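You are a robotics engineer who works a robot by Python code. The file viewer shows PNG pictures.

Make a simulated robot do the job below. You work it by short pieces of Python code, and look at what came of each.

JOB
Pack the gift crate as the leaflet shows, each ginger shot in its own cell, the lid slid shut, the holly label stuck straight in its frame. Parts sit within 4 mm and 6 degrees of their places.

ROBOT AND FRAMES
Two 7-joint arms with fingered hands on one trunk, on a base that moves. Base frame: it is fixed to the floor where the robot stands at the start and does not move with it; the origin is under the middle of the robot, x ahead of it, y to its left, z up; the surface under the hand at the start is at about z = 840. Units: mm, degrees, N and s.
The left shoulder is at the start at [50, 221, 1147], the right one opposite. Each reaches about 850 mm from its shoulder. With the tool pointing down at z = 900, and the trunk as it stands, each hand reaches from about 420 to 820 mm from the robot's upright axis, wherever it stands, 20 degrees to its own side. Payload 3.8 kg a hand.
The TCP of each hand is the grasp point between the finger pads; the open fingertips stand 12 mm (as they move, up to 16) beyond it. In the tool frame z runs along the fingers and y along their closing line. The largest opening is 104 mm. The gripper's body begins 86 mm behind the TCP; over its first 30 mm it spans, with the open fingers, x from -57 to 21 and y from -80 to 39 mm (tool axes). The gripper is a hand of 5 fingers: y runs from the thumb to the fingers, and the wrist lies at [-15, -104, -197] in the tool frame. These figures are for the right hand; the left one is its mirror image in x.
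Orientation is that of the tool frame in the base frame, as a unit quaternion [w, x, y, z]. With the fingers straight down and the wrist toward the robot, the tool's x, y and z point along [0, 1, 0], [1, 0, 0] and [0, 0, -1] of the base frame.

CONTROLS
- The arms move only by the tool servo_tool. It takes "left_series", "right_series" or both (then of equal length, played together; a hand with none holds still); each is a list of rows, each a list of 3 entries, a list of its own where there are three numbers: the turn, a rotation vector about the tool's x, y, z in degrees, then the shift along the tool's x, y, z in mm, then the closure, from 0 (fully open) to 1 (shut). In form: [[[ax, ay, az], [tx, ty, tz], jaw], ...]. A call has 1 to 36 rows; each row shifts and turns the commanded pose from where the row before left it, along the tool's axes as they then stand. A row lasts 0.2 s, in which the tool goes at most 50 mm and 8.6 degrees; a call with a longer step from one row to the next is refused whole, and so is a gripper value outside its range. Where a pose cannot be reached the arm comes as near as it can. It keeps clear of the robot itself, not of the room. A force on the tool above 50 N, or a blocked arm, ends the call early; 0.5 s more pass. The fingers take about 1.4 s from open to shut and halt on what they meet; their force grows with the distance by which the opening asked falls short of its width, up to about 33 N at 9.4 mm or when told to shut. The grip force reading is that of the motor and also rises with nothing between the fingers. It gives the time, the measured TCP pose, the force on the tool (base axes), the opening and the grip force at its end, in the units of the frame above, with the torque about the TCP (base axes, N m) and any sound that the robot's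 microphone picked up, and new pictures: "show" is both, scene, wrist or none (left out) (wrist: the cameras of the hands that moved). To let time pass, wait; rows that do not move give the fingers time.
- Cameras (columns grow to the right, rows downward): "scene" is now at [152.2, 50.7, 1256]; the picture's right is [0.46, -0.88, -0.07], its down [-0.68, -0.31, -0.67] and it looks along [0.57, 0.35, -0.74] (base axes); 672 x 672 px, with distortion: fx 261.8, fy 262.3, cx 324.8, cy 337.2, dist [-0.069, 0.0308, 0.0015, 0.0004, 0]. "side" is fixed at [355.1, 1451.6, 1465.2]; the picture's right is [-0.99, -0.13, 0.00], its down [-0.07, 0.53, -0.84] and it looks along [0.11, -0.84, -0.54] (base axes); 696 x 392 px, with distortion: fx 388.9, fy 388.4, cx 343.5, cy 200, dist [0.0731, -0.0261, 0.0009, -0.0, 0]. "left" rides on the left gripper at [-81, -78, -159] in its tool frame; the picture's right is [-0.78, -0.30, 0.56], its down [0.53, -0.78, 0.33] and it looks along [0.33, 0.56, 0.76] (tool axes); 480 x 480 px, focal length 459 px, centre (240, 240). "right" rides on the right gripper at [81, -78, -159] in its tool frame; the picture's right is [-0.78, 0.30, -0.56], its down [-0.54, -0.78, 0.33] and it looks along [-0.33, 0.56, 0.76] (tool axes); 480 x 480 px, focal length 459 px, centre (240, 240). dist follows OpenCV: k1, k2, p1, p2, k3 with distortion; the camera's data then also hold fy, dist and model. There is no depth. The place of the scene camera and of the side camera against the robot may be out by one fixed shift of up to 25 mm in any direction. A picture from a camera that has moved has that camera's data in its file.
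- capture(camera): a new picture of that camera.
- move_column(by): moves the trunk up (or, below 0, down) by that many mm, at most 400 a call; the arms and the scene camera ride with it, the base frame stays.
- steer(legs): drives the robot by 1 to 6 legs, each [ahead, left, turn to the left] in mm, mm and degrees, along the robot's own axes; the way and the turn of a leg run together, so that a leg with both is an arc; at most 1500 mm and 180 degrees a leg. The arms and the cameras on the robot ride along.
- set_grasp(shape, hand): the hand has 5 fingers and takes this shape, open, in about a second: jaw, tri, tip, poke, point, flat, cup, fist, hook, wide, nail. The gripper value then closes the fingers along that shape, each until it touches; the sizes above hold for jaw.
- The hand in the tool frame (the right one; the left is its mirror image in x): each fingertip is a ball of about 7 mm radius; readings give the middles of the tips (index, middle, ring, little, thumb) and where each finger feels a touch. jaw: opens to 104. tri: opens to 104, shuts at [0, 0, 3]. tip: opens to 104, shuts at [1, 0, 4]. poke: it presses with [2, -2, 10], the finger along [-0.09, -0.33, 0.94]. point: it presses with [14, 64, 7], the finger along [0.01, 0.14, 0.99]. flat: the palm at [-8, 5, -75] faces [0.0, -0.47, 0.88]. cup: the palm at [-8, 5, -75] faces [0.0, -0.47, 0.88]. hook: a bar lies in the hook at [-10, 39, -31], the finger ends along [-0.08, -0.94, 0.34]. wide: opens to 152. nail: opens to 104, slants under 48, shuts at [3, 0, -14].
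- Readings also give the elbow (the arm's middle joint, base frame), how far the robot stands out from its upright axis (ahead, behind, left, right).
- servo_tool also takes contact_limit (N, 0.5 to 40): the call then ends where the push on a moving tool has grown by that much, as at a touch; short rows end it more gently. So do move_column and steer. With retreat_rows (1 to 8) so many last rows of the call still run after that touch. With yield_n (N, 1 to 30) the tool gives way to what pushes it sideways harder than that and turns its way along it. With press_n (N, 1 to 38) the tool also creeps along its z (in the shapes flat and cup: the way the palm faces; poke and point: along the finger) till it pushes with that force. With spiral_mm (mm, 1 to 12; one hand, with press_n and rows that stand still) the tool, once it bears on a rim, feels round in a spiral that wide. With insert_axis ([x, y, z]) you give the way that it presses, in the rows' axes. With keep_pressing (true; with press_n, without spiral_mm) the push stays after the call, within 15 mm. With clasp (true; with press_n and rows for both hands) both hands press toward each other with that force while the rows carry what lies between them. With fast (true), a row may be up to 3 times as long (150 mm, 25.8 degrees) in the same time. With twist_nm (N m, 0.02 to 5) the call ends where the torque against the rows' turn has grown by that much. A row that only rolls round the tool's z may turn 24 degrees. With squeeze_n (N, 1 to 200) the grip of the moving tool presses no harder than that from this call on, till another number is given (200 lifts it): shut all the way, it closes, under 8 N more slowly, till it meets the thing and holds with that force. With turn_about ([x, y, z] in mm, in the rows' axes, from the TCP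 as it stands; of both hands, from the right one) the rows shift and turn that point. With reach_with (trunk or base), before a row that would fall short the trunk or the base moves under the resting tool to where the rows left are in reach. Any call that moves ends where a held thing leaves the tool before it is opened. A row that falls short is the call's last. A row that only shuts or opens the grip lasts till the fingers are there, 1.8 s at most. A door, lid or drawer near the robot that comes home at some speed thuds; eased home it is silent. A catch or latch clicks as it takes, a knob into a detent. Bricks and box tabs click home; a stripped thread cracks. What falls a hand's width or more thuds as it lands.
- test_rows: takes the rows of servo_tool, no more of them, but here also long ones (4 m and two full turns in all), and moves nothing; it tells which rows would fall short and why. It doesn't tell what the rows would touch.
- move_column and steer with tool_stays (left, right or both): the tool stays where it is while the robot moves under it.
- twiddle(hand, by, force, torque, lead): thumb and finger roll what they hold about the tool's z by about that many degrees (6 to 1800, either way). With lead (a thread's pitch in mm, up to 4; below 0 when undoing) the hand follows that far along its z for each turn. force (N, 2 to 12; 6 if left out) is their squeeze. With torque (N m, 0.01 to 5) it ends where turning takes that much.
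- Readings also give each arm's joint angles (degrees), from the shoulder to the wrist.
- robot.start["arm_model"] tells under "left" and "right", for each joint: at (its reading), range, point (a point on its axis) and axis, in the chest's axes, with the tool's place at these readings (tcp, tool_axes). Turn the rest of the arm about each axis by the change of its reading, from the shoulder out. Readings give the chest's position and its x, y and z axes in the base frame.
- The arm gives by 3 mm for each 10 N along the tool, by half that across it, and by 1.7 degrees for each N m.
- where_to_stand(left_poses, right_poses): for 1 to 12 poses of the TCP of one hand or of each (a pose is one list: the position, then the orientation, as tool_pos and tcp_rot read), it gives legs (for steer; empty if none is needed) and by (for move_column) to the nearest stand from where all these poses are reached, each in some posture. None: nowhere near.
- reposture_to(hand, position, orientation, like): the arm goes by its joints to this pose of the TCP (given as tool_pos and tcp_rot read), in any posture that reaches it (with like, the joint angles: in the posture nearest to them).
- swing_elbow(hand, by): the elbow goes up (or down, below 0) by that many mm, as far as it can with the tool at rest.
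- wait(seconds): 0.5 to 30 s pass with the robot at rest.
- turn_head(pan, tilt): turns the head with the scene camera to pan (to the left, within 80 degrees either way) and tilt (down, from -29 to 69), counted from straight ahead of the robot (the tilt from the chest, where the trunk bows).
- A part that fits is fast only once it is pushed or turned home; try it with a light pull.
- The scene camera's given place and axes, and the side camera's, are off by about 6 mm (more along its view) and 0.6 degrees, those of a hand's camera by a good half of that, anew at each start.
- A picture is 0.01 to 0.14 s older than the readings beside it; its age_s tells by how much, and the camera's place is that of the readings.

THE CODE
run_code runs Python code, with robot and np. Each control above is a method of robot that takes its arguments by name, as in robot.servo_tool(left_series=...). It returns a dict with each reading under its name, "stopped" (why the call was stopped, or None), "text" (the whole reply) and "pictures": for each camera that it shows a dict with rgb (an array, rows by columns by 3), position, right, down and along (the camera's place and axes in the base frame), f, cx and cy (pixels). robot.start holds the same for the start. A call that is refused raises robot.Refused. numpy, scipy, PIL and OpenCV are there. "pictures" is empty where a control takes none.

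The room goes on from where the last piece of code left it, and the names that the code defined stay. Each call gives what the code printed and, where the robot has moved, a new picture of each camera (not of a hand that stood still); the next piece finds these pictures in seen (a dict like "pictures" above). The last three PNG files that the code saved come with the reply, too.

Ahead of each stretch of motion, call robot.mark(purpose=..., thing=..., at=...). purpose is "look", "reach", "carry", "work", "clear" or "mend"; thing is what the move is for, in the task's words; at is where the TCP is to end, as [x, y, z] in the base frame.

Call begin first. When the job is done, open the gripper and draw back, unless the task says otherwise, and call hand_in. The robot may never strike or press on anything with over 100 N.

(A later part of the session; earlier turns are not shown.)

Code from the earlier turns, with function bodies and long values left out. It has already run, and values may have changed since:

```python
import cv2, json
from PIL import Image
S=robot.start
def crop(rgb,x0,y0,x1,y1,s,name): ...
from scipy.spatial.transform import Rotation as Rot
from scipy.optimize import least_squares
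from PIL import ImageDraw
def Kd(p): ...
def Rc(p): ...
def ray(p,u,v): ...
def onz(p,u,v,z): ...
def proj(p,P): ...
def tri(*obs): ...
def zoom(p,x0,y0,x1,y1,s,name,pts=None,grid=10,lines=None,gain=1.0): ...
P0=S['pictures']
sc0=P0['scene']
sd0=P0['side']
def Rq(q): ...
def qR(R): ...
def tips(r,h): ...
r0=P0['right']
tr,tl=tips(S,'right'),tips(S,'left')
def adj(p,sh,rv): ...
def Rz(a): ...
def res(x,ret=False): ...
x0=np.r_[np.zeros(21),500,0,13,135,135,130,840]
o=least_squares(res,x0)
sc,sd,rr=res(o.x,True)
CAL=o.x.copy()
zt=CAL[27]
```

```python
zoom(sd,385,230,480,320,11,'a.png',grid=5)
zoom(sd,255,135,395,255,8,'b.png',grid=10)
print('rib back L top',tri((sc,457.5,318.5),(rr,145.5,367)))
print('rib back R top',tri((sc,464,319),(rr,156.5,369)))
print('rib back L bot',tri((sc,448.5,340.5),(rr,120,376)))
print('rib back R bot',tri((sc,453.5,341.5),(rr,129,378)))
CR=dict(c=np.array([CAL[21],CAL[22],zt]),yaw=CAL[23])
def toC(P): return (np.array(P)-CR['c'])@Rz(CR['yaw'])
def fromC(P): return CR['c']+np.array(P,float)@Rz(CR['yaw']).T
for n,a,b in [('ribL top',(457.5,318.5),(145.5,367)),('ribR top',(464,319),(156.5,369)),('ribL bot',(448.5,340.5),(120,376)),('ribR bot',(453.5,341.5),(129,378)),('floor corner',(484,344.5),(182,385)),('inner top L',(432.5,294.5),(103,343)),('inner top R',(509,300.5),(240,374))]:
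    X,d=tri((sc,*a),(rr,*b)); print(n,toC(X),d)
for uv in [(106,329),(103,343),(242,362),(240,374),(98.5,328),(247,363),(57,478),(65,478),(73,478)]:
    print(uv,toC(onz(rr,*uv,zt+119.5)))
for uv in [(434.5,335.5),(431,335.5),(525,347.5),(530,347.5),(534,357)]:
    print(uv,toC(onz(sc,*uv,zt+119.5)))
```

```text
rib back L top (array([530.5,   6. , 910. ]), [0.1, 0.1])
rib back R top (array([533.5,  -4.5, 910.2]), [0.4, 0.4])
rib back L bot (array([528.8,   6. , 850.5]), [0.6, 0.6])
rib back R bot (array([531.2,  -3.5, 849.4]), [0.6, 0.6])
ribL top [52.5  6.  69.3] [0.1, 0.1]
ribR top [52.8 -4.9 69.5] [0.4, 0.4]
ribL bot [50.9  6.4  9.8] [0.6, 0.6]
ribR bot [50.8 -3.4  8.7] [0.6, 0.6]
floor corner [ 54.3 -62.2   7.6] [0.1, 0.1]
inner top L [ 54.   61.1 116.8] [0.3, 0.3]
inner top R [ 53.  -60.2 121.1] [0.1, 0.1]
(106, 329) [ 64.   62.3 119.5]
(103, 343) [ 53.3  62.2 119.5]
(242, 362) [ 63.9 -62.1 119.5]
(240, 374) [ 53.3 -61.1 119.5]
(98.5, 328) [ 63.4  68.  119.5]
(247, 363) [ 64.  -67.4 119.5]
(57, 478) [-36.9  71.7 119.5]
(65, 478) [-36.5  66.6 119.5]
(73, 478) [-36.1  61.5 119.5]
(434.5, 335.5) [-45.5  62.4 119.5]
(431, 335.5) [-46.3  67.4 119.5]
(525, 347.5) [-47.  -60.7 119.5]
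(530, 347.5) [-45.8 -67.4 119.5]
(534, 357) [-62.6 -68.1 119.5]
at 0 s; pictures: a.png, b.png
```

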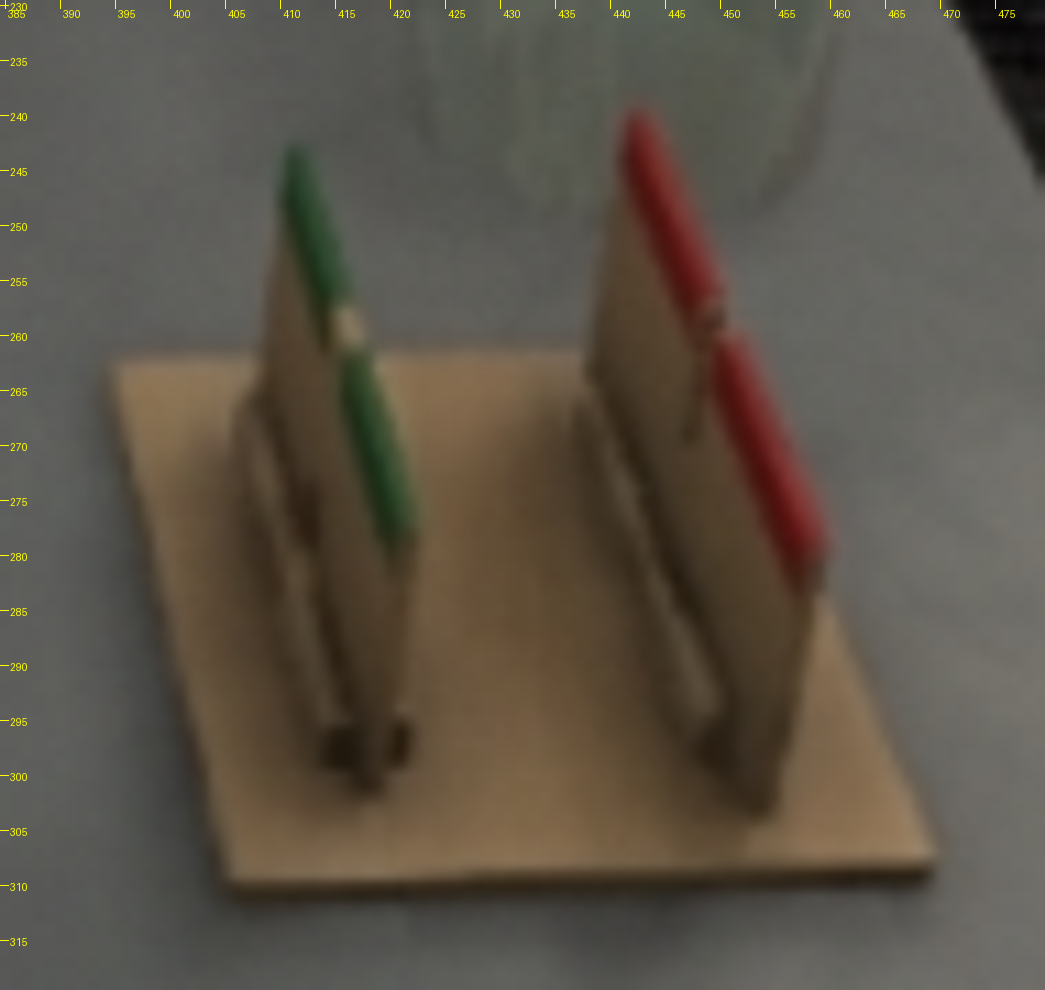

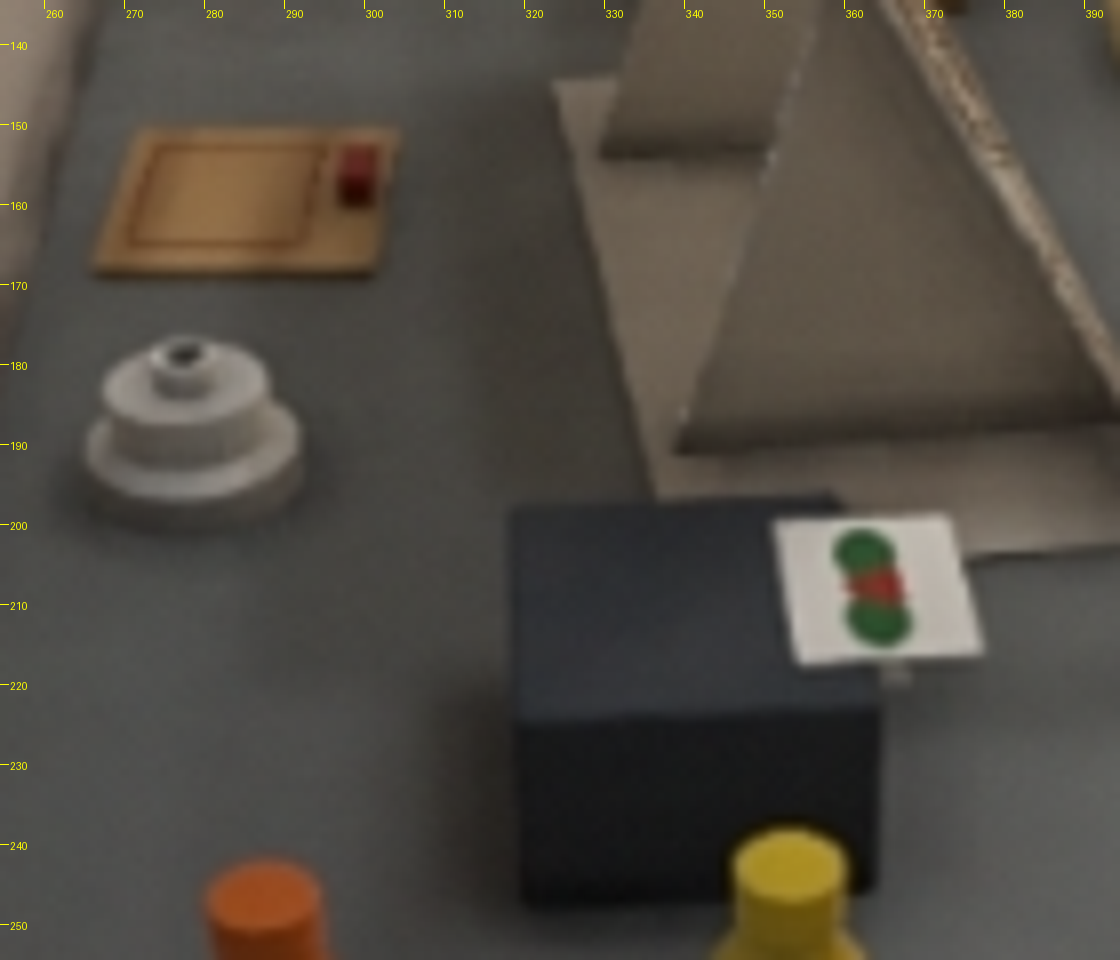

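```python
def vert(p,base,u,v):
    o,r=ray(p,u,v); 
    t=((base[:2]-o[:2])@r[:2])/(r[:2]@r[:2]); return o+t*r
for n,b,t,tf in [('red',(453.7,304),(458,280),(442.5,240.5)),('green',(418.3,301.5),(420.6,277.5),(411.3,243.5))]:
    B=onz(sd,*b,zt+4); T=vert(sd,B,*t); F=onz(sd,*tf,T[2]); print(n,B,T,F,np.linalg.norm(T-F),np.degrees(np.arctan2(*(T-F)[[0,1]]))*-1,(T+F)/2)
B=onz(sd,443,238,zt); print('glass',B,vert(sd,B,452,178))
B=onz(sd,437.3,363,zt); 
B=onz(sd,320,364,zt); print('filter',B,vert(sd,B,318,313))
B=onz(sd,410,370,zt); print('green',B,onz(sd,414,332.5,zt+93))
print('knob',onz(sd,299,161,zt+5),vert(sd,onz(sd,299,160.5,zt+5),299.3,156.3), onz(sd,299.7,152.7,zt+22))
for uv in [(318,198.5),(359,196.5),(364,223),(319.5,224)]: print('block',onz(sd,*uv,914))
for uv in [(351.3,199.5),(373,198.8),(377.5,216),(354.2,217.5)]: print('label',onz(sd,*uv,915.5))
for uv in [(271.5,150.5),(304.5,150.5),(301.3,168.3),(266,168.3)]: print('lid',onz(sd,*uv,zt+5))
import inspect
print([m for m in dir(robot) if not m.startswith('_')])
```

```text
red [192.2 868.5 844.7] [193.3 868.3 911. ] [212.8 749.1 911. ] 120.69963101191665 9.303706942784174 [203.1 808.7 911. ]
green [262.7 871.6 844.7] [264.5 871.4 911.3] [280.8 768.8 911.3] 103.8911416678264 9.033566128322152 [272.7 820.1 911.3]
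glass [194.7 649.5 840.7] [ 197.4  649.  1013.8]
filter [ 437.3 1033.6  840.7] [ 435.9 1033.2  970.2]
green [ 281.5 1024.5  840.7] [ 282.7 1021.2  933.7]
knob [646.5 291.9 845.7] [645.3 287.8 861.5] [649.4 263.1 862.7]
block [516.3 619.5 914. ]
block [412.5 597.  914. ]
block [389.6 710.5 914. ]
block [492.5 727.3 914. ]
label [430.4 615.9 915.5]
label [375.6 605.8 915.5]
label [359.8 680.4 915.5]
label [414.6 693.4 915.5]
lid [762.1 224.6 845.7]
lid [645.3 209.9 845.7]
lid [627.2 342.  845.7]
lid [742.3 356.4 845.7]
['Refused', 'start']
at 0 s; pictures: none, as the robot has not moved
```

```python
from scipy.spatial.transform import Slerp
from scipy.interpolate import PchipInterpolator
ST=dict(S)
def upd(r):
    for k,v in r.items():
        if k not in('pictures',): ST[k]=v
    return r
def pose(h): return np.array(ST[h+'_tool_pos'],float),Rq(ST[h+'_tcp_rot'])
def Rdown(yaw,pitch=0,roll=0):
    # tool y along heading 'yaw'; pitch>0 tips the fingers toward tool +y
    R=Rz(yaw)@np.array([[0,1,0],[1,0,0],[0,0,-1.]]).T
    return R@Rot.from_euler('x',-pitch,degrees=True).as_matrix()@Rot.from_euler('y',roll,degrees=True).as_matrix()
JAW={'left':0.,'right':0.}
def path(h,wps,n=None,v=40,w=7.5,start=None,ease=True):
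    p,R=start if start is not None else pose(h)
    Ps=[p]+[np.array(a[0],float) for a in wps]; Rs=[R]; Js=[JAW[h]]
    for a in wps:
        Rs.append(a[1] if len(a)>1 and a[1] is not None else Rs[-1]); Js.append(a[2] if len(a)>2 and a[2] is not None else Js[-1])
    d=[max(np.linalg.norm(Ps[i+1]-Ps[i])/v,np.degrees(Rot.from_matrix(Rs[i].T@Rs[i+1]).magnitude())/w,1e-3) for i in range(len(wps))]
    s=np.r_[0,np.cumsum(d)]
    fp=PchipInterpolator(s,np.array(Ps)); fr=Slerp(s,Rot.from_matrix(np.array(Rs)))
    N=n or max(1,int(np.ceil(s[-1])))
    while True:
        u=np.linspace(0,1,N+1)
        if ease and N>=4: u=0.65*u+0.35*(1-np.cos(np.pi*u))/2
        t=np.clip(u*s[-1],0,s[-1]); P=fp(t); RR=fr(t).as_matrix(); J=np.interp(t,s,Js)
        rows=[[list(map(float,np.degrees(Rot.from_matrix(RR[i].T@RR[i+1]).as_rotvec()))),list(map(float,RR[i].T@(P[i+1]-P[i]))),float(np.clip(J[i+1],0,1))] for i in range(N)]
        if max(np.linalg.norm(r[0]) for r in rows)<8.5 and max(np.linalg.norm(r[1]) for r in rows)<49.5: return rows
        N+=1
def brief(r,hs=('left','right')):
    print('t',r.get('time_s'),'stopped',r.get('stopped'),'base',r.get('robot x, y, heading'),'chest',r.get('chest position'))
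    for h in hs:
        if h+'_tool_pos' in r:
            R=Rq(r[h+'_tcp_rot'])
            print(h,r[h+'_tool_pos'],'yaw %.1f'%np.degrees(np.arctan2(R[1,1],R[0,1])),'z',np.round(R[:,2],3).tolist(),'F',r.get(h+'_wrist_force'),'w',r.get(h+'_width'),'g',r.get(h+'_grasp_force'),'q',r.get(h+'_joint angles'),'el',r.get(h+'_elbow'))
    for k in r:
        if k not in S and k not in ('pictures','text'): print('  ',k,r[k])
def mkrows(left=None,right=None,**kw):
    out={}
    W={h:w for h,w in (('left',left),('right',right)) if w is not None}
    N=kw.pop('n',None) or 0
    for it in range(5):
        out={h:path(h,w,n=N or None,**kw) for h,w in W.items()}
        L=[len(x) for x in out.values()]
        if len(set(L))==1: break
        N=max(L)
    return {h+'_series':x for h,x in out.items()}
def go(left=None,right=None,n=None,v=40,w=7.5,ease=True,quiet=False,**kw):
    a=mkrows(left,right,n=n,v=v,w=w,ease=ease)
    r=upd(robot.servo_tool(**a,**kw))
    for k,x in a.items(): JAW[k[:-7]]=x[-1][2]
    if not quiet: brief(r,[k[:-7] for k in a])
    return r
def test(left=None,right=None,**kw):
    r=robot.test_rows(**mkrows(left,right,**kw)); print(r['text']); return r
def P7(p,R): return list(map(float,p))+list(map(float,qR(R)))
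test(left=[((450,180,1160),Rdown(0))],right=[((450,-180,1160),Rdown(0))])
print(robot.where_to_stand(left_poses=[P7((203,809,900),Rdown(9)),P7((203,809,1100),Rdown(9))],right_poses=[P7((273,820,900),Rdown(9)),P7((273,820,1100),Rdown(9))])['text'])
print(robot.where_to_stand(left_poses=[P7((481,-13,900),Rdown(14.6)),P7((481,-13,1060),Rdown(14.6))],right_poses=[P7((481,-13,900),Rdown(104.6)),P7((481,-13,1060),Rdown(104.6))])['text'])
for uv in [(560,160),(696,268),(545,105),(430,108)]: print('cab',onz(sd,*uv,0))
for uv in [(462,560),(497,578),(285,535),(310,512),(435,585)]: print('floor',onz(sc,*uv,0),onz(sc,*uv,200))
```

```text
every row is in reach
left fingertips at the last pose, as now bent (base frame): [[507.0, 173.0, 1157.0], [508.0, 190.0, 1156.0], [509.0, 207.0, 1160.0], [506.0, 222.0, 1179.0], [390.0, 179.0, 1158.0]]
right fingertips at the last pose, as now bent (base frame): [[509.0, -174.0, 1158.0], [510.0, -191.0, 1157.0], [510.0, -208.0, 1161.0], [508.0, -223.0, 1180.0], [392.0, -180.0, 1159.0]]
legs: [[-150.0, 600.0, 0.0], [0.0, 0.0, 15.0]]
by: 0.0
legs: [[75.0, 0.0, 0.0]]
by: 0.0
cab [ -986.8 -1558.      0. ]
cab [-1268.6  -355.1     0. ]
cab [-1233.8 -2858.1     0. ]
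cab [  -39.7 -2660.6     0. ]
floor [ 329.8 -320.7    0. ] [ 297.6 -262.7  200. ]
floor [ 336.9 -432.2    0. ] [ 303.6 -356.5  200. ]
floor [ 92.9 297.8   0. ] [ 98.6 257.1 200. ]
floor [206.6 248.4   0. ] [194.1 215.6 200. ]
floor [ 218.6 -249.3    0. ] [ 204.2 -202.7  200. ]
at 0 s; pictures: scene, side
```

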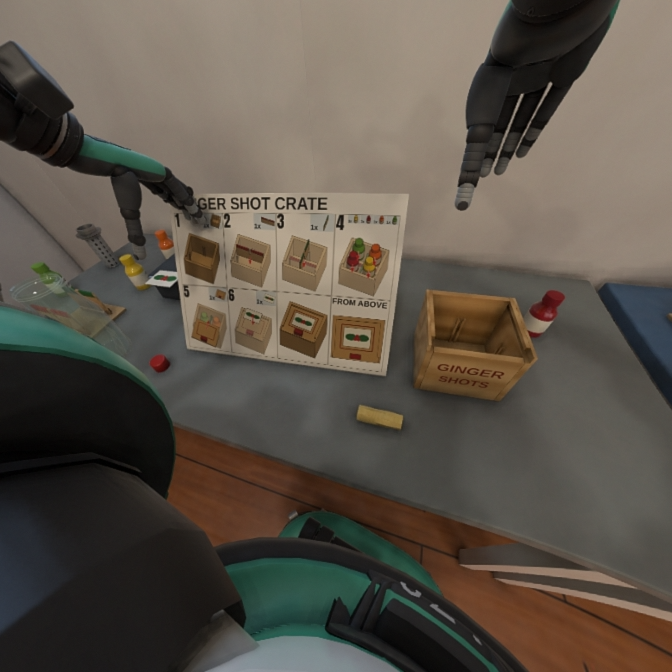

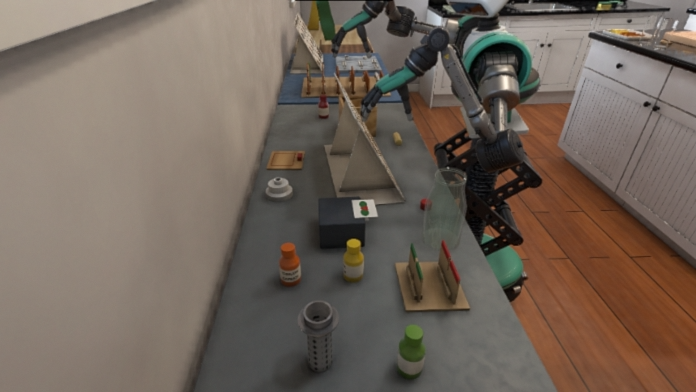

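```python
AM=S['arm_model']
def rod(a,t):
    K=np.array([[0,-a[2],a[1]],[a[2],0,-a[0]],[-a[1],a[0],0]]); return np.eye(3)+np.sin(t)*K+(1-np.cos(t))*K@K
AMn={h:dict(at=np.array(m['at']),pt=np.array(m['point']),ax=np.array([np.array(a)/np.linalg.norm(a) for a in m['axis']]),tcp=np.array(m['tcp']),R=np.array(m['tool_axes']).T,rng=np.array(m['range'])) for h,m in AM.items()}
def fk(h,q):
    m=AMn[h]; R=np.eye(3); t=np.zeros(3); pts=[]; axs=[]
    for i in range(7):
        pts.append(R@m['pt'][i]+t); axs.append(R@m['ax'][i])
        Ri=rod(m['ax'][i],np.radians(q[i]-m['at'][i])); ti=m['pt'][i]-Ri@m['pt'][i]
        t=R@ti+t; R=R@Ri
    return R@m['tcp']+t,R@m['R'],np.array(pts),np.array(axs)
def chest_now(): return np.array(ST['chest position']),np.array(ST['chest axes']).T
def chest_at(x,y,hd,z,pitch=8.1):
    return np.array([x,y,0])+Rz(hd)@np.array([10.8,0,z]),Rz(hd)@Rot.from_euler('y',pitch,degrees=True).as_matrix()
def ik(h,p,R,ch,q0,iters=60,center=0.3):
    m=AMn[h]; pc=ch[1].T@(np.array(p)-ch[0]); Rt=ch[1].T@R; q=np.array(q0,float); lo,hi=m['rng'].T
    for it in range(iters):
        P,Rr,pts,axs=fk(h,q)
        e=np.r_[(pc-P)/200,Rot.from_matrix(Rt@Rr.T).as_rotvec()]
        J=np.r_[np.cross(axs,P-pts).T/200,axs.T]
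        Ji=J.T@np.linalg.inv(J@J.T+1e-3*np.eye(6))
        u=(q-(lo+hi)/2)/((hi-lo)/2); g=-u**5*center*(it<iters-10)
        dq=np.degrees(Ji@e+(np.eye(7)-Ji@J)@g); dq*=min(1,20/np.abs(dq).max()); q=np.clip(q+dq,lo,hi)
    P,Rr,pts,axs=fk(h,q)
    err=np.linalg.norm(pc-P)+3*np.degrees(Rot.from_matrix(Rt@Rr.T).magnitude())
    return q,err,np.minimum(q-lo,hi-q).min(),pts@ch[1].T+ch[0]
qL=np.array(S['left_joint angles']); qR_=np.array(S['right_joint angles'])
QN=np.array([40,40,20,90,40,-70,0.])
def rep(h,p,R,ch,q0=None):
    q0=q0 if q0 is not None else (qL if h=='left' else qL*np.array([1,1,1,1,1,1,1]))
    q,e,mg,pts=ik(h,p,R,ch,q0); print(h,np.round(p),'err %.1f margin %.0f'%(e,mg),q,'elbow',pts[3],'wrist',pts[5]); return q
for zc in (1152,1252):
    print('chest z',zc)
    ch=chest_at(-275,732,9,zc)
    for z in (900,1100):
        rep('left',(203,809,z),Rdown(9),ch,qL); rep('right',(273,820,z),Rdown(9),ch,qR_)
    ch=chest_at(-60,-60,9,zc)
    for z in (900,1060):
        rep('left',(481,-13,z),Rdown(14.6),ch,qL); rep('right',(481,-13,z),Rdown(104.6),ch,qR_)
```

```text
chest z 1152
left [203 809 900] err 0.0 margin 28 [ 86.2  29.5 -86.7 113.4  42.7 -87.4  83.7] elbow [ -18.4 1115.7 1092.8] wrist [  97.5  807.5 1097.3]
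right [273 820 900] err 0.0 margin 41 [ 104.9   23.3 -105.6   97.6 -123.4   69.   -95.3] elbow [  98.2  476.7 1172. ] wrist [ 172.1  788.9 1097.3]
left [ 203  809 1100] err 56.3 margin 0 [-44.6 147.   76.9 107.8  86.2 -77.5  81. ] elbow [ -72.2 1124.3 1299.2] wrist [ 104.9  846.8 1307.7]
right [ 273  820 1100] err 0.0 margin 35 [ 123.7   22.8  -96.    91.6 -100.9   80.  -109.7] elbow [  73.9  476.2 1265.2] wrist [ 172.1  788.9 1297.3]
left [481 -13 900] err 0.0 margin 28 [ 87.   17.2 -85.9  94.5  42.8 -86.7  82.9] elbow [ 225.1  267.8 1093.5] wrist [ 376.1  -24.8 1097.3]
right [481 -13 900] err 240.0 margin 0 [  74.4   21.6  -57.1   68.3  -88.5   81.9 -172. ] elbow [ 297.7 -312.8 1048.7] wrist [ 540.9  -97.4 1103.1]
left [ 481  -13 1060] err 167.8 margin 0 [-57.8 147.   81.   96.   75.8 -81.8  84.9] elbow [ 171.1  336.4 1249. ] wrist [ 390.9   92.4 1272.4]
right [ 481  -13 1060] err 205.6 margin 0 [  87.3   17.7  -48.    66.7  -87.    96.7 -172. ] elbow [ 314.8 -293.6 1112.6] wrist [ 534.7  -99.7 1262.6]
chest z 1252
left [203 809 900] err 0.0 margin 27 [ 50.8  23.8 -66.3 107.4  14.6 -87.6  67.1] elbow [ -79.9 1080.9 1050.2] wrist [  97.5  807.5 1097.3]
right [273 820 900] err 0.0 margin 29 [  94.3   20.3 -110.    91.7 -134.7   63.   -90.2] elbow [  99.7  491.  1217.8] wrist [ 172.1  788.9 1097.3]
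left [ 203  809 1100] err 54.2 margin 0 [-55.6 147.   72.9 113.8  71.8 -74.1  90.4] elbow [ -46.7 1128.8 1354.1] wrist [ 107.   841.8 1304.7]
right [ 273  820 1100] err 0.0 margin 41 [ 114.8   24.2 -100.8   97.6 -111.6   74.3 -101.8] elbow [  88.5  471.2 1321.6] wrist [ 172.1  788.9 1297.3]
left [481 -13 900] err 0.0 margin 30 [ 61.1  13.1 -71.5  88.5  18.4 -84.9  72.6] elbow [ 183.7  241.8 1079.1] wrist [ 376.1  -24.8 1097.3]
right [481 -13 900] err 278.4 margin 0 [  69.1   18.1  -61.5   57.8  -89.    73.7 -172. ] elbow [ 288.  -295.7 1120.4] wrist [ 549.2  -95.7 1102.9]
left [ 481  -13 1060] err 0.0 margin 29 [100.4  17.5 -90.8  95.2  55.4 -85.7  84.8] elbow [ 229.2  269.9 1257.8] wrist [ 376.1  -24.8 1257.3]
right [ 481  -13 1060] err 223.8 margin 0 [  78.4   21.2  -53.5   70.1  -88.1   87.5 -172. ] elbow [ 304.4 -310.7 1168.7] wrist [ 537.8  -98.4 1263. ]
at 0 s; pictures: none, as the robot has not moved
```

```python
def base(): return np.array(ST['robot x, y, heading'],float)
def leg_to(x,y,hd,b=None):
    b=base() if b is None else b
    d=(Rz(-b[2])@np.array([x-b[0],y-b[1],0]))[:2]; th=np.radians(hd-b[2])
    if abs(th)>1e-4:
        V=np.array([[np.sin(th),-(1-np.cos(th))],[1-np.cos(th),np.sin(th)]])/th; d=np.linalg.solve(V,d)
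    return [float(d[0]),float(d[1]),float(hd-b[2])]
robot.mark(purpose='reach',thing='red divider',at=[200,828,902])
r=upd(robot.move_column(by=100)); brief(r)
L=leg_to(-275,732,9); print(L)
r=upd(robot.steer(legs=[L])); brief(r); print(r['text'])
```

```text
t 1.8 stopped None base [-0.1, 1.6, -0.3] chest [-14.6, 0.4, 1251.2]
left [356.6, 452.6, 1176.8] yaw -0.0 z [-0.004, -0.001, -1.0] F [0.3, -0.2, 0.0] w 103.7 g 0.1 q [9.9, 55.8, 42.2, 120.9, 67.6, -110.5, 6.3] el [62.5, 476.3, 1107.2]
right [496.5, 54.2, 1244.4] yaw 0.0 z [0.003, 0.0, -1.0] F [-0.3, 0.6, 1.1] w 103.4 g 0.0 q [111.9, 13.9, -80.3, 87.8, -107.8, 94.3, -108.3] el [296.6, -264.1, 1351.7]
[-218.94833524744197, 749.9698371156653, 9.3]
t 7.8 stopped None base [-271.0, 735.6, 8.1] chest [-286.7, 732.1, 1251.6]
left [15.4, 1232.7, 1179.9] yaw 8.1 z [-0.003, -0.003, -1.0] F [0.1, 0.0, -0.2] w 103.7 g 0.0 q [10.0, 55.9, 42.2, 120.9, 67.6, -110.5, 6.4] el [-275.7, 1215.3, 1108.9]
right [211.4, 857.7, 1244.5] yaw 8.2 z [0.004, 0.002, -1.0] F [0.1, -0.8, 0.4] w 103.4 g 0.0 q [111.9, 14.0, -80.2, 87.9, -107.7, 94.3, -108.4] el [61.4, 514.1, 1348.3]
time_s: 7.8
left_tool_pos: [15.4, 1232.7, 1179.9]
left_tcp_rot: [0.0, 0.655, 0.755, -0.002]
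left_wrist_force: [0.1, 0.0, -0.2]
left_moment: [-0.01, 0.03, -0.01]
left_width: 103.7
left_grasp_force: 0.0
left_shape: jaw
left_fingertips: [[-6.4, 58.2, 2.8], [11.0, 59.4, 3.4], [27.9, 59.9, -0.1], [43.1, 57.1, -18.9], [0.3, -58.7, 2.2]]
left_joint angles: [10.0, 55.9, 42.2, 120.9, 67.6, -110.5, 6.4]
left_elbow: [-275.7, 1215.3, 1108.9]
right_tool_pos: [211.4, 857.7, 1244.5]
right_tcp_rot: [0.001, 0.655, 0.756, 0.002]
right_wrist_force: [0.1, -0.8, 0.4]
right_moment: [-0.01, 0.02, 0.01]
right_width: 103.4
right_grasp_force: 0.0
right_shape: jaw
right_fingertips: [[5.8, 57.3, 2.9], [-11.4, 58.4, 3.8], [-28.5, 59.1, 0.2], [-42.7, 57.3, -18.9], [-0.1, -58.7, 1.6]]
right_joint angles: [111.9, 14.0, -80.2, 87.9, -107.7, 94.3, -108.4]
right_elbow: [61.4, 514.1, 1348.3]
trunk travel left (down, up): [-323.0, 133.0]
robot x, y, heading: [-271.0, 735.6, 8.1]
stands out: [572.0, 349.0, 540.0, 329.0]
chest position: [-286.7, 732.1, 1251.6]
chest axes: [[0.9886, 0.1421, -0.0487], [-0.1423, 0.9898, 0.0005], [0.0483, 0.0065, 0.9988]]
head pan, tilt: [28.0, 41.0]
at 8 s; pictures: scene, right, left, side
```

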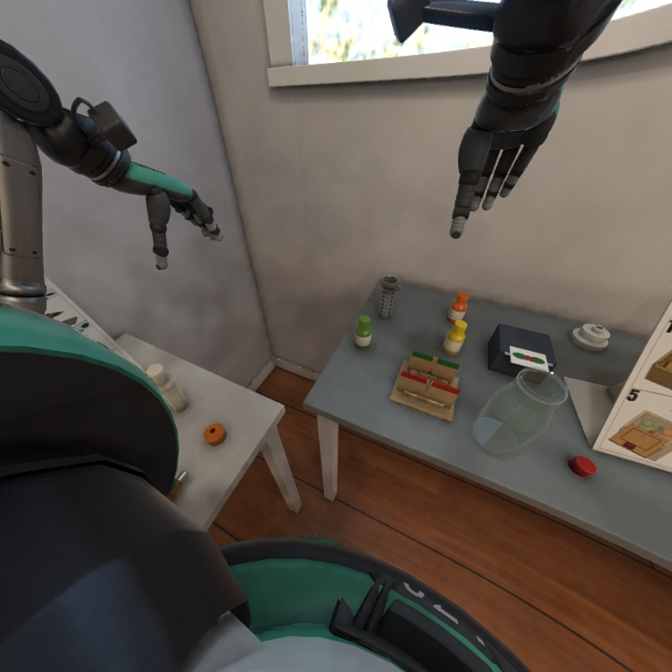

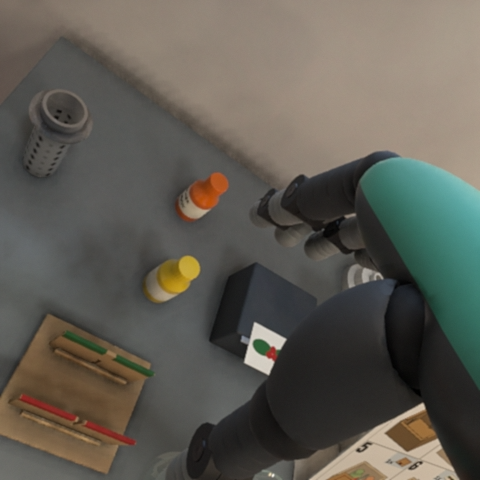

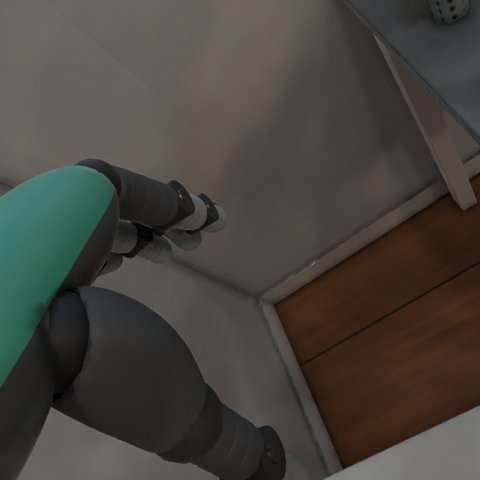

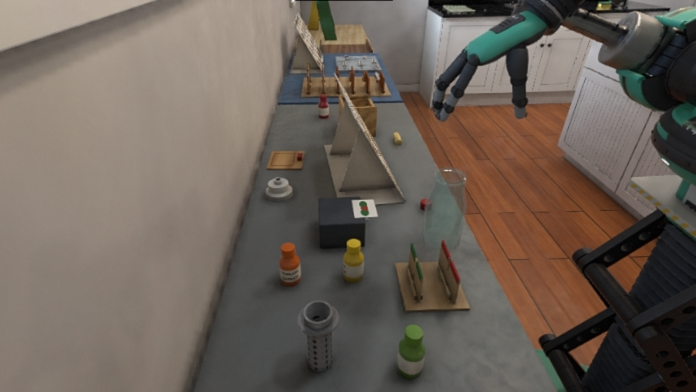

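```python
P1=dict(seen); 
for k in ('scene','right'): print(k,{a:b for a,b in P1[k].items() if a!='rgb'})
def scal(p,hd=None):
    hd=base()[2] if hd is None else hd
    return adj(p,Rz(hd+0.3)@(CAL[0:3]+CAL[3:6]),CAL[6:9])
sc1=scal(P1['scene']); r1=P1['right']
zoom(r1,0,300,170,480,6,'a.png',grid=10)
zoom(sc1,340,265,580,435,5,'b.png',grid=10)
zoom(r1,130,160,310,390,5,'c.png',grid=10)
for uv in [(284,407),(205,530),(125,333),(304,404),(379,283)]: print(uv,onz(sc1,*uv,840))
```

```text
scene {'position': array([-164.7,  800.5, 1368.4]), 'right': array([ 0.6, -0.8, -0. ]), 'down': array([-0.6, -0.4, -0.7]), 'along': array([ 0.6,  0.4, -0.7]), 'f': 261.8, 'cx': 324.8, 'cy': 337.2, 'fy': 262.3, 'dist': array([-0.1,  0. ,  0. ,  0. ,  0. ]), 'model': 'radial', 'age_s': 0.034}
right {'position': array([ 121.4,  926.5, 1401.7]), 'right': array([ 0.4, -0.7,  0.6]), 'down': array([-0.7, -0.6, -0.3]), 'along': array([ 0.6, -0.3, -0.8]), 'f': 458.8, 'cx': 240.0, 'cy': 240.0, 'age_s': 0.042}
(284, 407) [  11.3 1066.3  840. ]
(205, 530) [-244.8 1014.6  840. ]
(125, 333) [ -90.6 1658.3  840. ]
(304, 404) [  44.3 1033.8  840. ]
(379, 283) [ 604.2 1132.8  840. ]
at 8 s; pictures: a.png, b.png, c.png
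```

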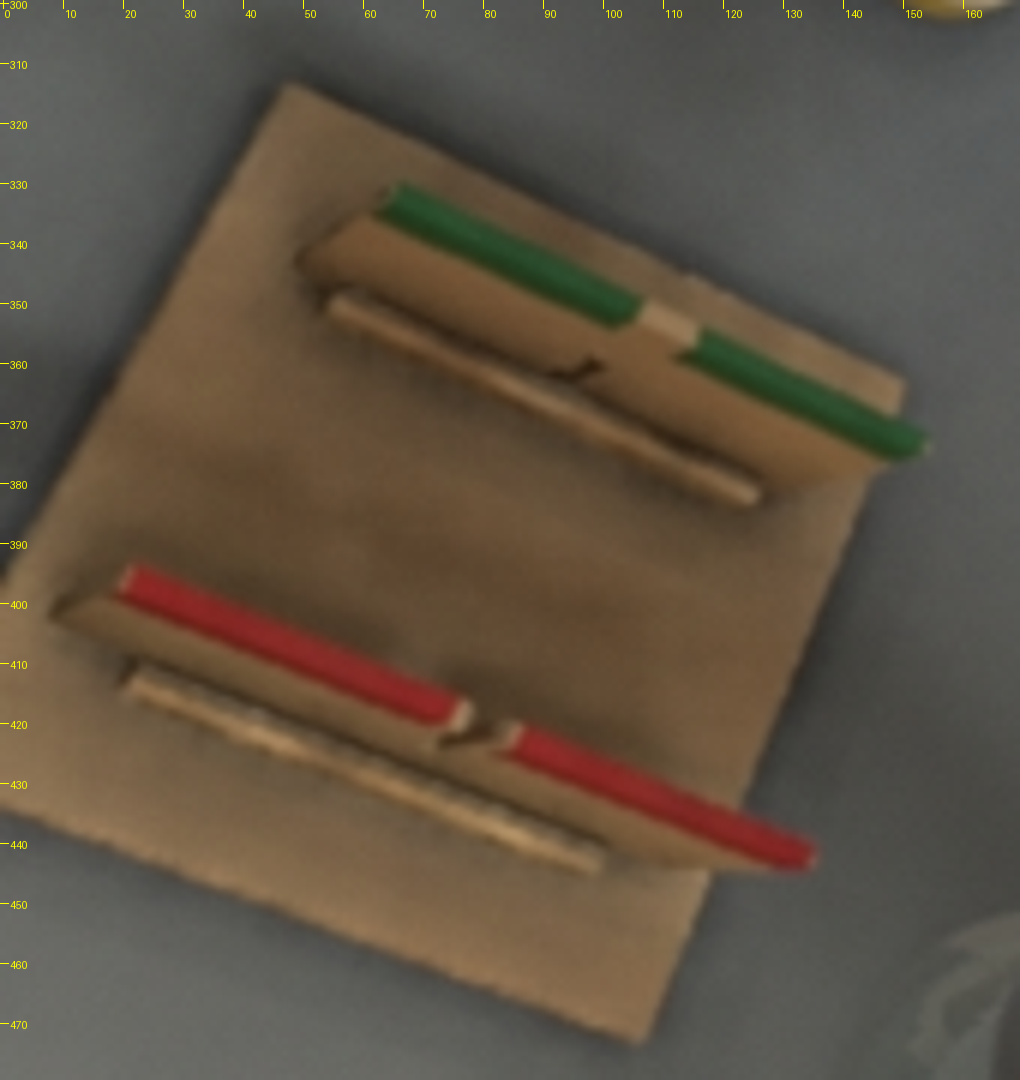

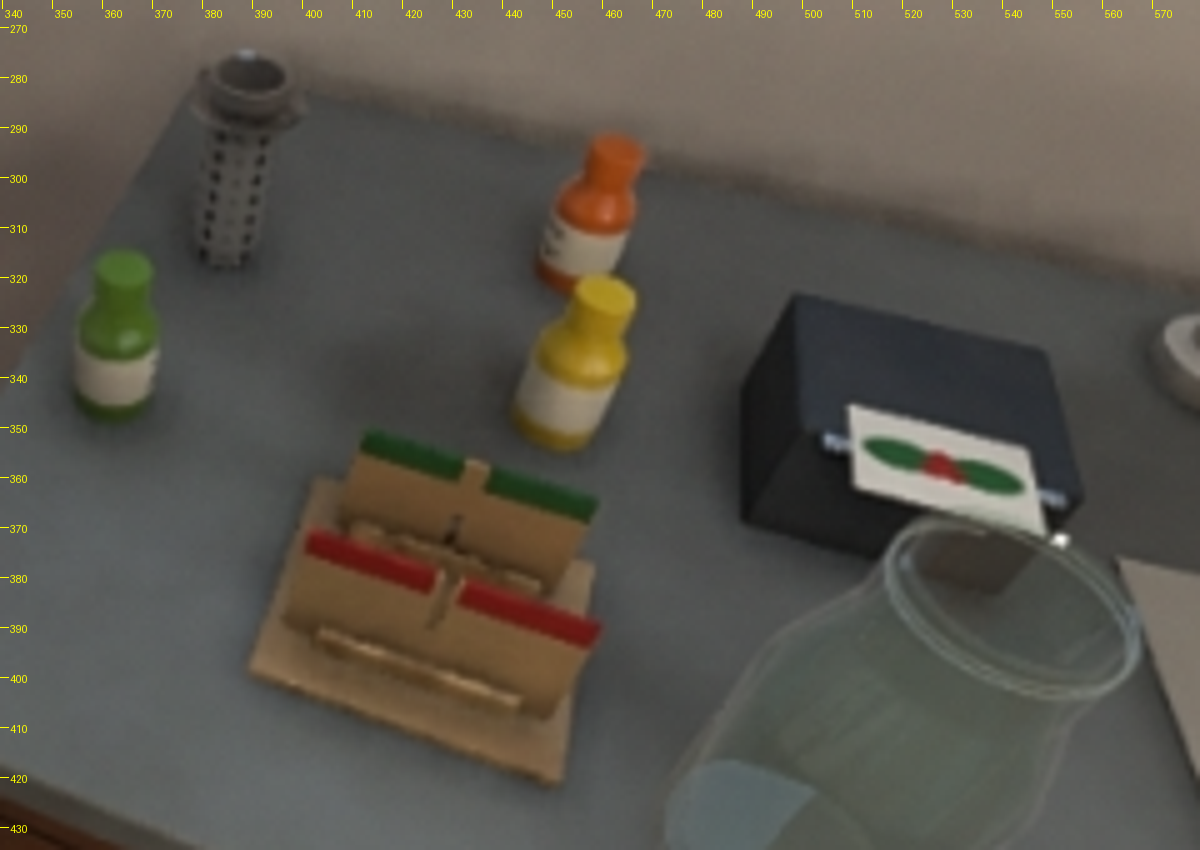

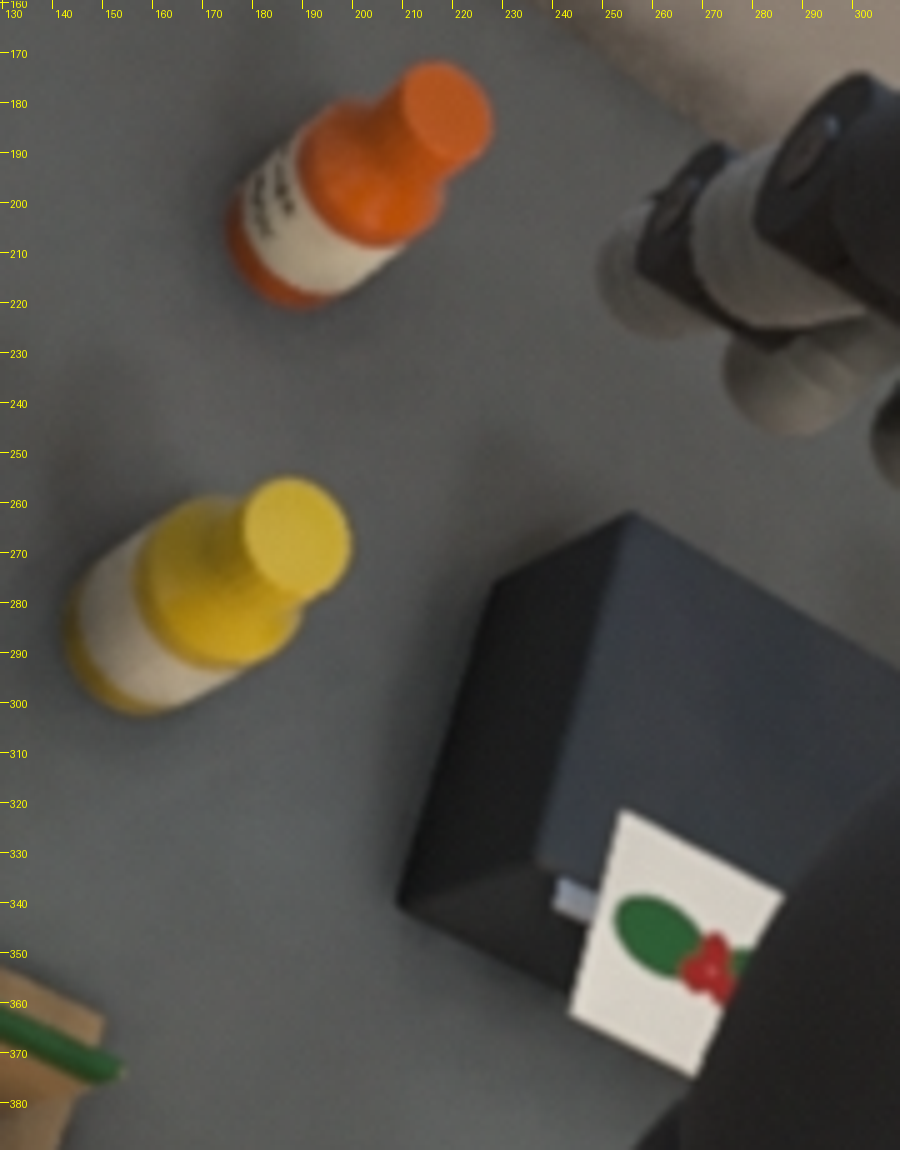

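```python
r1a=adj(r1,np.zeros(3),CAL[18:21]*0)
OB={'redL':[(sc1,401.3,371.6),(r1,20,395.7),(sd,458,280)],
'redR':[(sc1,459.5,389.3),(r1,135.3,442),(sd,442.5,240.5)],
'grL':[(sc1,412.3,351.3),(r1,64,331),(sd,420.6,277.5)],
'grR':[(sc1,459.3,364.5),(r1,154,373.5),(sd,411.3,243.5)],
'yel':[(sc1,460.6,324),(r1,189,267),(sd,353.3,242.5)],
'ora':[(sc1,463,295),(r1,219,182.5),(sd,287.5,247)],
'gre':[(sc1,364.2,318.3),(sd,414,332.5)],
'labFL':[(sc1,509.3,345.3),(r1,254,321.3),(sd,354.2,217.5)],
'labNL':[(sc1,510.5,361.7),(r1,243.3,362.3),(sd,377.5,216)],
'boardFL':[(sc1,402,360),(r1,47.5,313),(sd,405.3,309)],
'boardNR':[(sc1,451.5,421),(r1,106,473.5)],
'blockFL':[(sc1,498.7,323.3),(r1,256,261.7),(sd,319.5,224)],
'blockNLb':[(sc1,488,369),(r1,209,340.7),(sd,364,246)]}
for k,o in OB.items():
    print(k,tri(*o), [tri(o[i],o[j])[0] for i,j in ((0,1),(1,2),(0,2))] if len(o)==3 else '')
```

```text
redL (array([194.6, 875.5, 917.7]), [0.4, 0.8, 0.5]) [array([194. , 875.6, 918.5]), array([194.5, 875.7, 917.7]), array([195.1, 875.3, 917.6])]
redR (array([215.6, 757.4, 920.2]), [1.8, 1.3, 2.4]) [array([214.7, 757.4, 923.8]), array([215.1, 755.4, 916.6]), array([215.8, 758.3, 920.2])]
grL (array([264.9, 879.8, 918.6]), [0.5, 1.2, 0.8]) [array([264.3, 879.9, 918.8]), array([264.8, 880.3, 919.1]), array([265.4, 879.2, 918.4])]
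grR (array([282.6, 777.1, 920.3]), [1.8, 0.8, 2.1]) [array([281.5, 776.9, 923.5]), array([282.3, 775.9, 917.7]), array([282.7, 777.6, 920.4])]
yel (array([404.2, 812.2, 937.1]), [0.3, 0.4, 0.6]) [array([404.6, 812. , 937.1]), array([404.1, 812.2, 937. ]), array([404. , 812.3, 937.1])]
ora (array([538.2, 841.5, 936.6]), [1.0, 0.8, 1.4]) [array([536.1, 841.3, 939. ]), array([538.5, 840.8, 935.2]), array([538. , 842.1, 936.7])]
gre (array([ 284. , 1022.7,  937.3]), [1.5, 1.5]) 
labFL (array([415.3, 694.4, 918.5]), [1.8, 0.3, 2.0]) [array([414.4, 694.5, 920.7]), array([415.2, 694. , 916.8]), array([415.2, 694.7, 918.5])]
labNL (array([360. , 683.1, 918.7]), [1.3, 0.4, 1.1]) [array([359. , 683.4, 920.7]), array([360. , 682.5, 917.3]), array([360.3, 683.2, 918.8])]
boardFL (array([289.2, 901.9, 851.6]), [1.2, 0.4, 0.8]) [array([289.4, 902.2, 850.6]), array([289.5, 901.5, 851.9]), array([289. , 902.1, 851.7])]
boardNR (array([186.3, 743.3, 853. ]), [0.6, 0.6]) 
blockFL (array([492.1, 730.6, 917.4]), [0.6, 0.3, 0.9]) [array([492.4, 730.4, 917.7]), array([492. , 730.8, 917.2]), array([492. , 730.6, 917.4])]
blockNLb (array([388.9, 709.4, 845.8]), [1.4, 0.9, 2.0]) [array([387.7, 709.5, 848.7]), array([389. , 708.2, 843.5]), array([388.8, 710. , 845.9])]
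at 8 s; pictures: none, as the robot has not moved
```

```python
robot.mark(purpose='reach',thing='red divider',at=[202,834,909])
wp=[((202,834,965),Rdown(10),0.66)]
test(right=wp)
r=go(right=wp,show='both')
r2=r['pictures']['right']
zoom(r2,0,130,480,480,2.5,'a.png',grid=20,pts=proj(r2,[(194.6,875.5,918),(215.6,757.4,918),(264.9,879.8,918),(282.6,777.1,918)]))
print(r['right_fingertips'])
```

```text
every row is in reach
right fingertips at the last pose, as now bent (base frame): [[258.0, 851.0, 963.0], [262.0, 834.0, 962.0], [265.0, 817.0, 966.0], [265.0, 802.0, 985.0], [143.0, 824.0, 964.0]]
t 9.8 stopped None base [-271.0, 735.5, 8.1] chest [-287.9, 732.6, 1253.1]
right [202.5, 834.8, 967.9] yaw 9.8 z [0.004, -0.001, -1.0] F [-0.4, -0.3, 0.4] w 37.8 g 2.5 q [89.9, 21.3, -100.9, 102.7, -133.4, 75.5, -90.8] el [75.3, 483.8, 1231.7]
   right joints allow a turn about the tool's z of [120.0, -50.0]
[[6.1, 23.0, 4.0], [-11.0, 26.3, 3.4], [-27.0, 26.1, 0.3], [-42.7, 28.5, -11.6], [-0.4, -27.1, 3.4]]
at 10 s; pictures: scene, right, side, a.png
```

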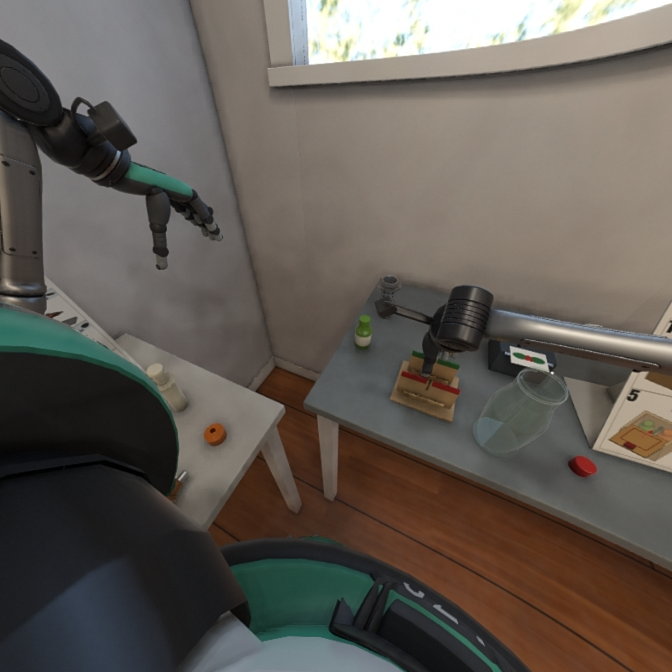

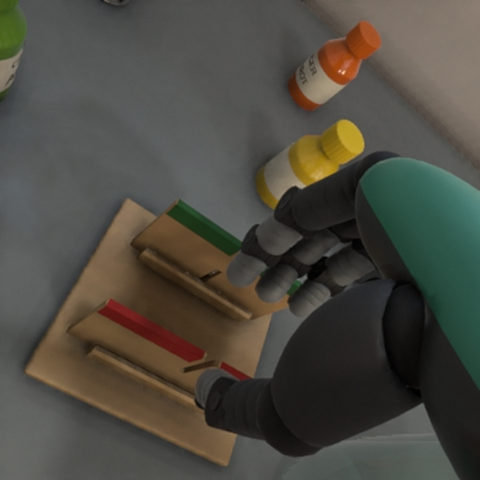

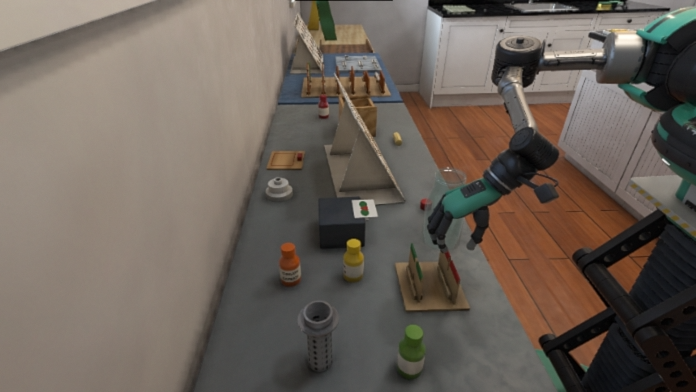

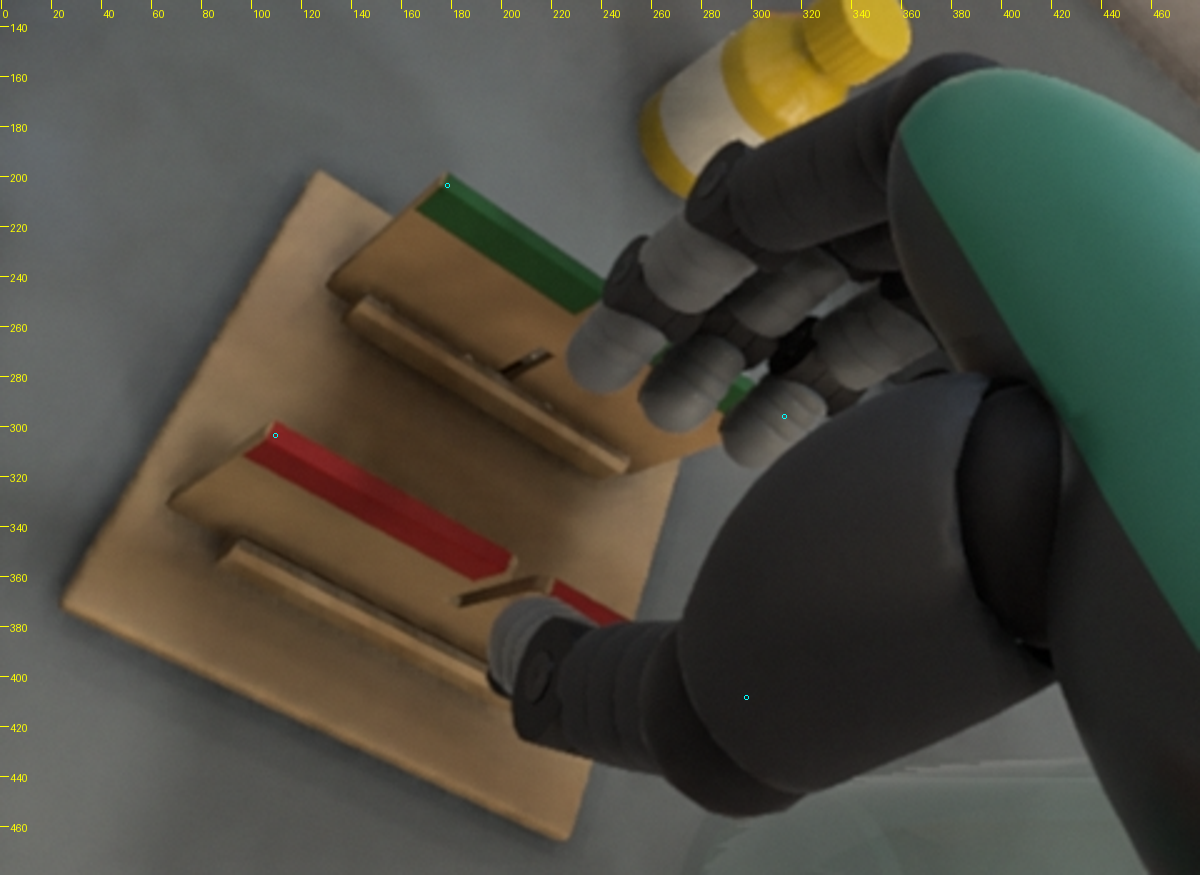

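```python
print(tri((r1,20,395.7),(r2,107.5,301.5)),tri((r1,64,331),(r2,176.5,201.5)),tri((r1,47.5,313),(r2,127,197)),tri((r1,106,473.5),(r2,226,465)))
r=go(right=[((202,834.3,909),Rdown(10),0.74)],v=22,contact_limit=8)
def grip(h,j,rows=1,**kw):
    r=upd(robot.servo_tool(**{h+'_series':[[[0,0,0],[0,0,0],float(j)]]*rows},**kw)); JAW[h]=j; brief(r,[h]); print(r[h+'_fingertips']); return r
if r['stopped'] is None:
    r=grip('right',1.0,squeeze_n=18,show='both')
    r3=r['pictures']['right']
    zoom(robot.capture(camera='side')['pictures']['side'],390,170,560,320,7,'a.png')
```

```text
(array([193.3, 876.9, 921.6]), [0.5, 0.5]) (array([263.6, 881.2, 920.1]), [0.4, 0.4]) (array([289.4, 902.3, 851.3]), [0.7, 0.7]) (array([187.7, 742.2, 845.9]), [1.0, 1.0])
t 12.6 stopped None base [-271.0, 735.5, 8.1] chest [-288.0, 732.5, 1253.0]
right [200.4, 835.2, 906.6] yaw 10.3 z [0.002, -0.001, -1.0] F [0.2, -0.7, 0.3] w 25.9 g 0.1 q [84.5, 19.6, -105.3, 98.9, -139.8, 71.0, -87.9] el [70.1, 487.9, 1201.3]
   right joints allow a turn about the tool's z of [110.0, -60.0]
t 14.1 stopped None base [-271.0, 735.5, 8.1] chest [-288.1, 732.6, 1253.0]
right [201.1, 834.7, 907.8] yaw 10.6 z [0.005, -0.004, -1.0] F [-0.7, -0.3, -0.2] w 0.1 g 17.9 q [84.6, 19.6, -105.3, 98.9, -139.7, 70.9, -88.2] el [70.1, 487.9, 1201.3]
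   left_mean force [-0.01, -0.11, -0.08]
   right_mean force [-0.14, 0.06, 0.29]
   right_touch [[6.2, 0.7, 4.1], [-10.6, 1.2, 5.4], [-28.5, -0.3, 0.8], [-43.3, -0.9, -10.8], [-0.3, -2.9, 2.9]]
   right joints allow a turn about the tool's z of [110.0, -60.0]
[[6.6, 6.7, 4.3], [-11.0, 5.6, 4.3], [-28.1, 5.2, 1.8], [-42.3, 4.0, -11.3], [-0.3, -7.7, 3.5]]
at 14 s; pictures: scene, right, side, a.png
```

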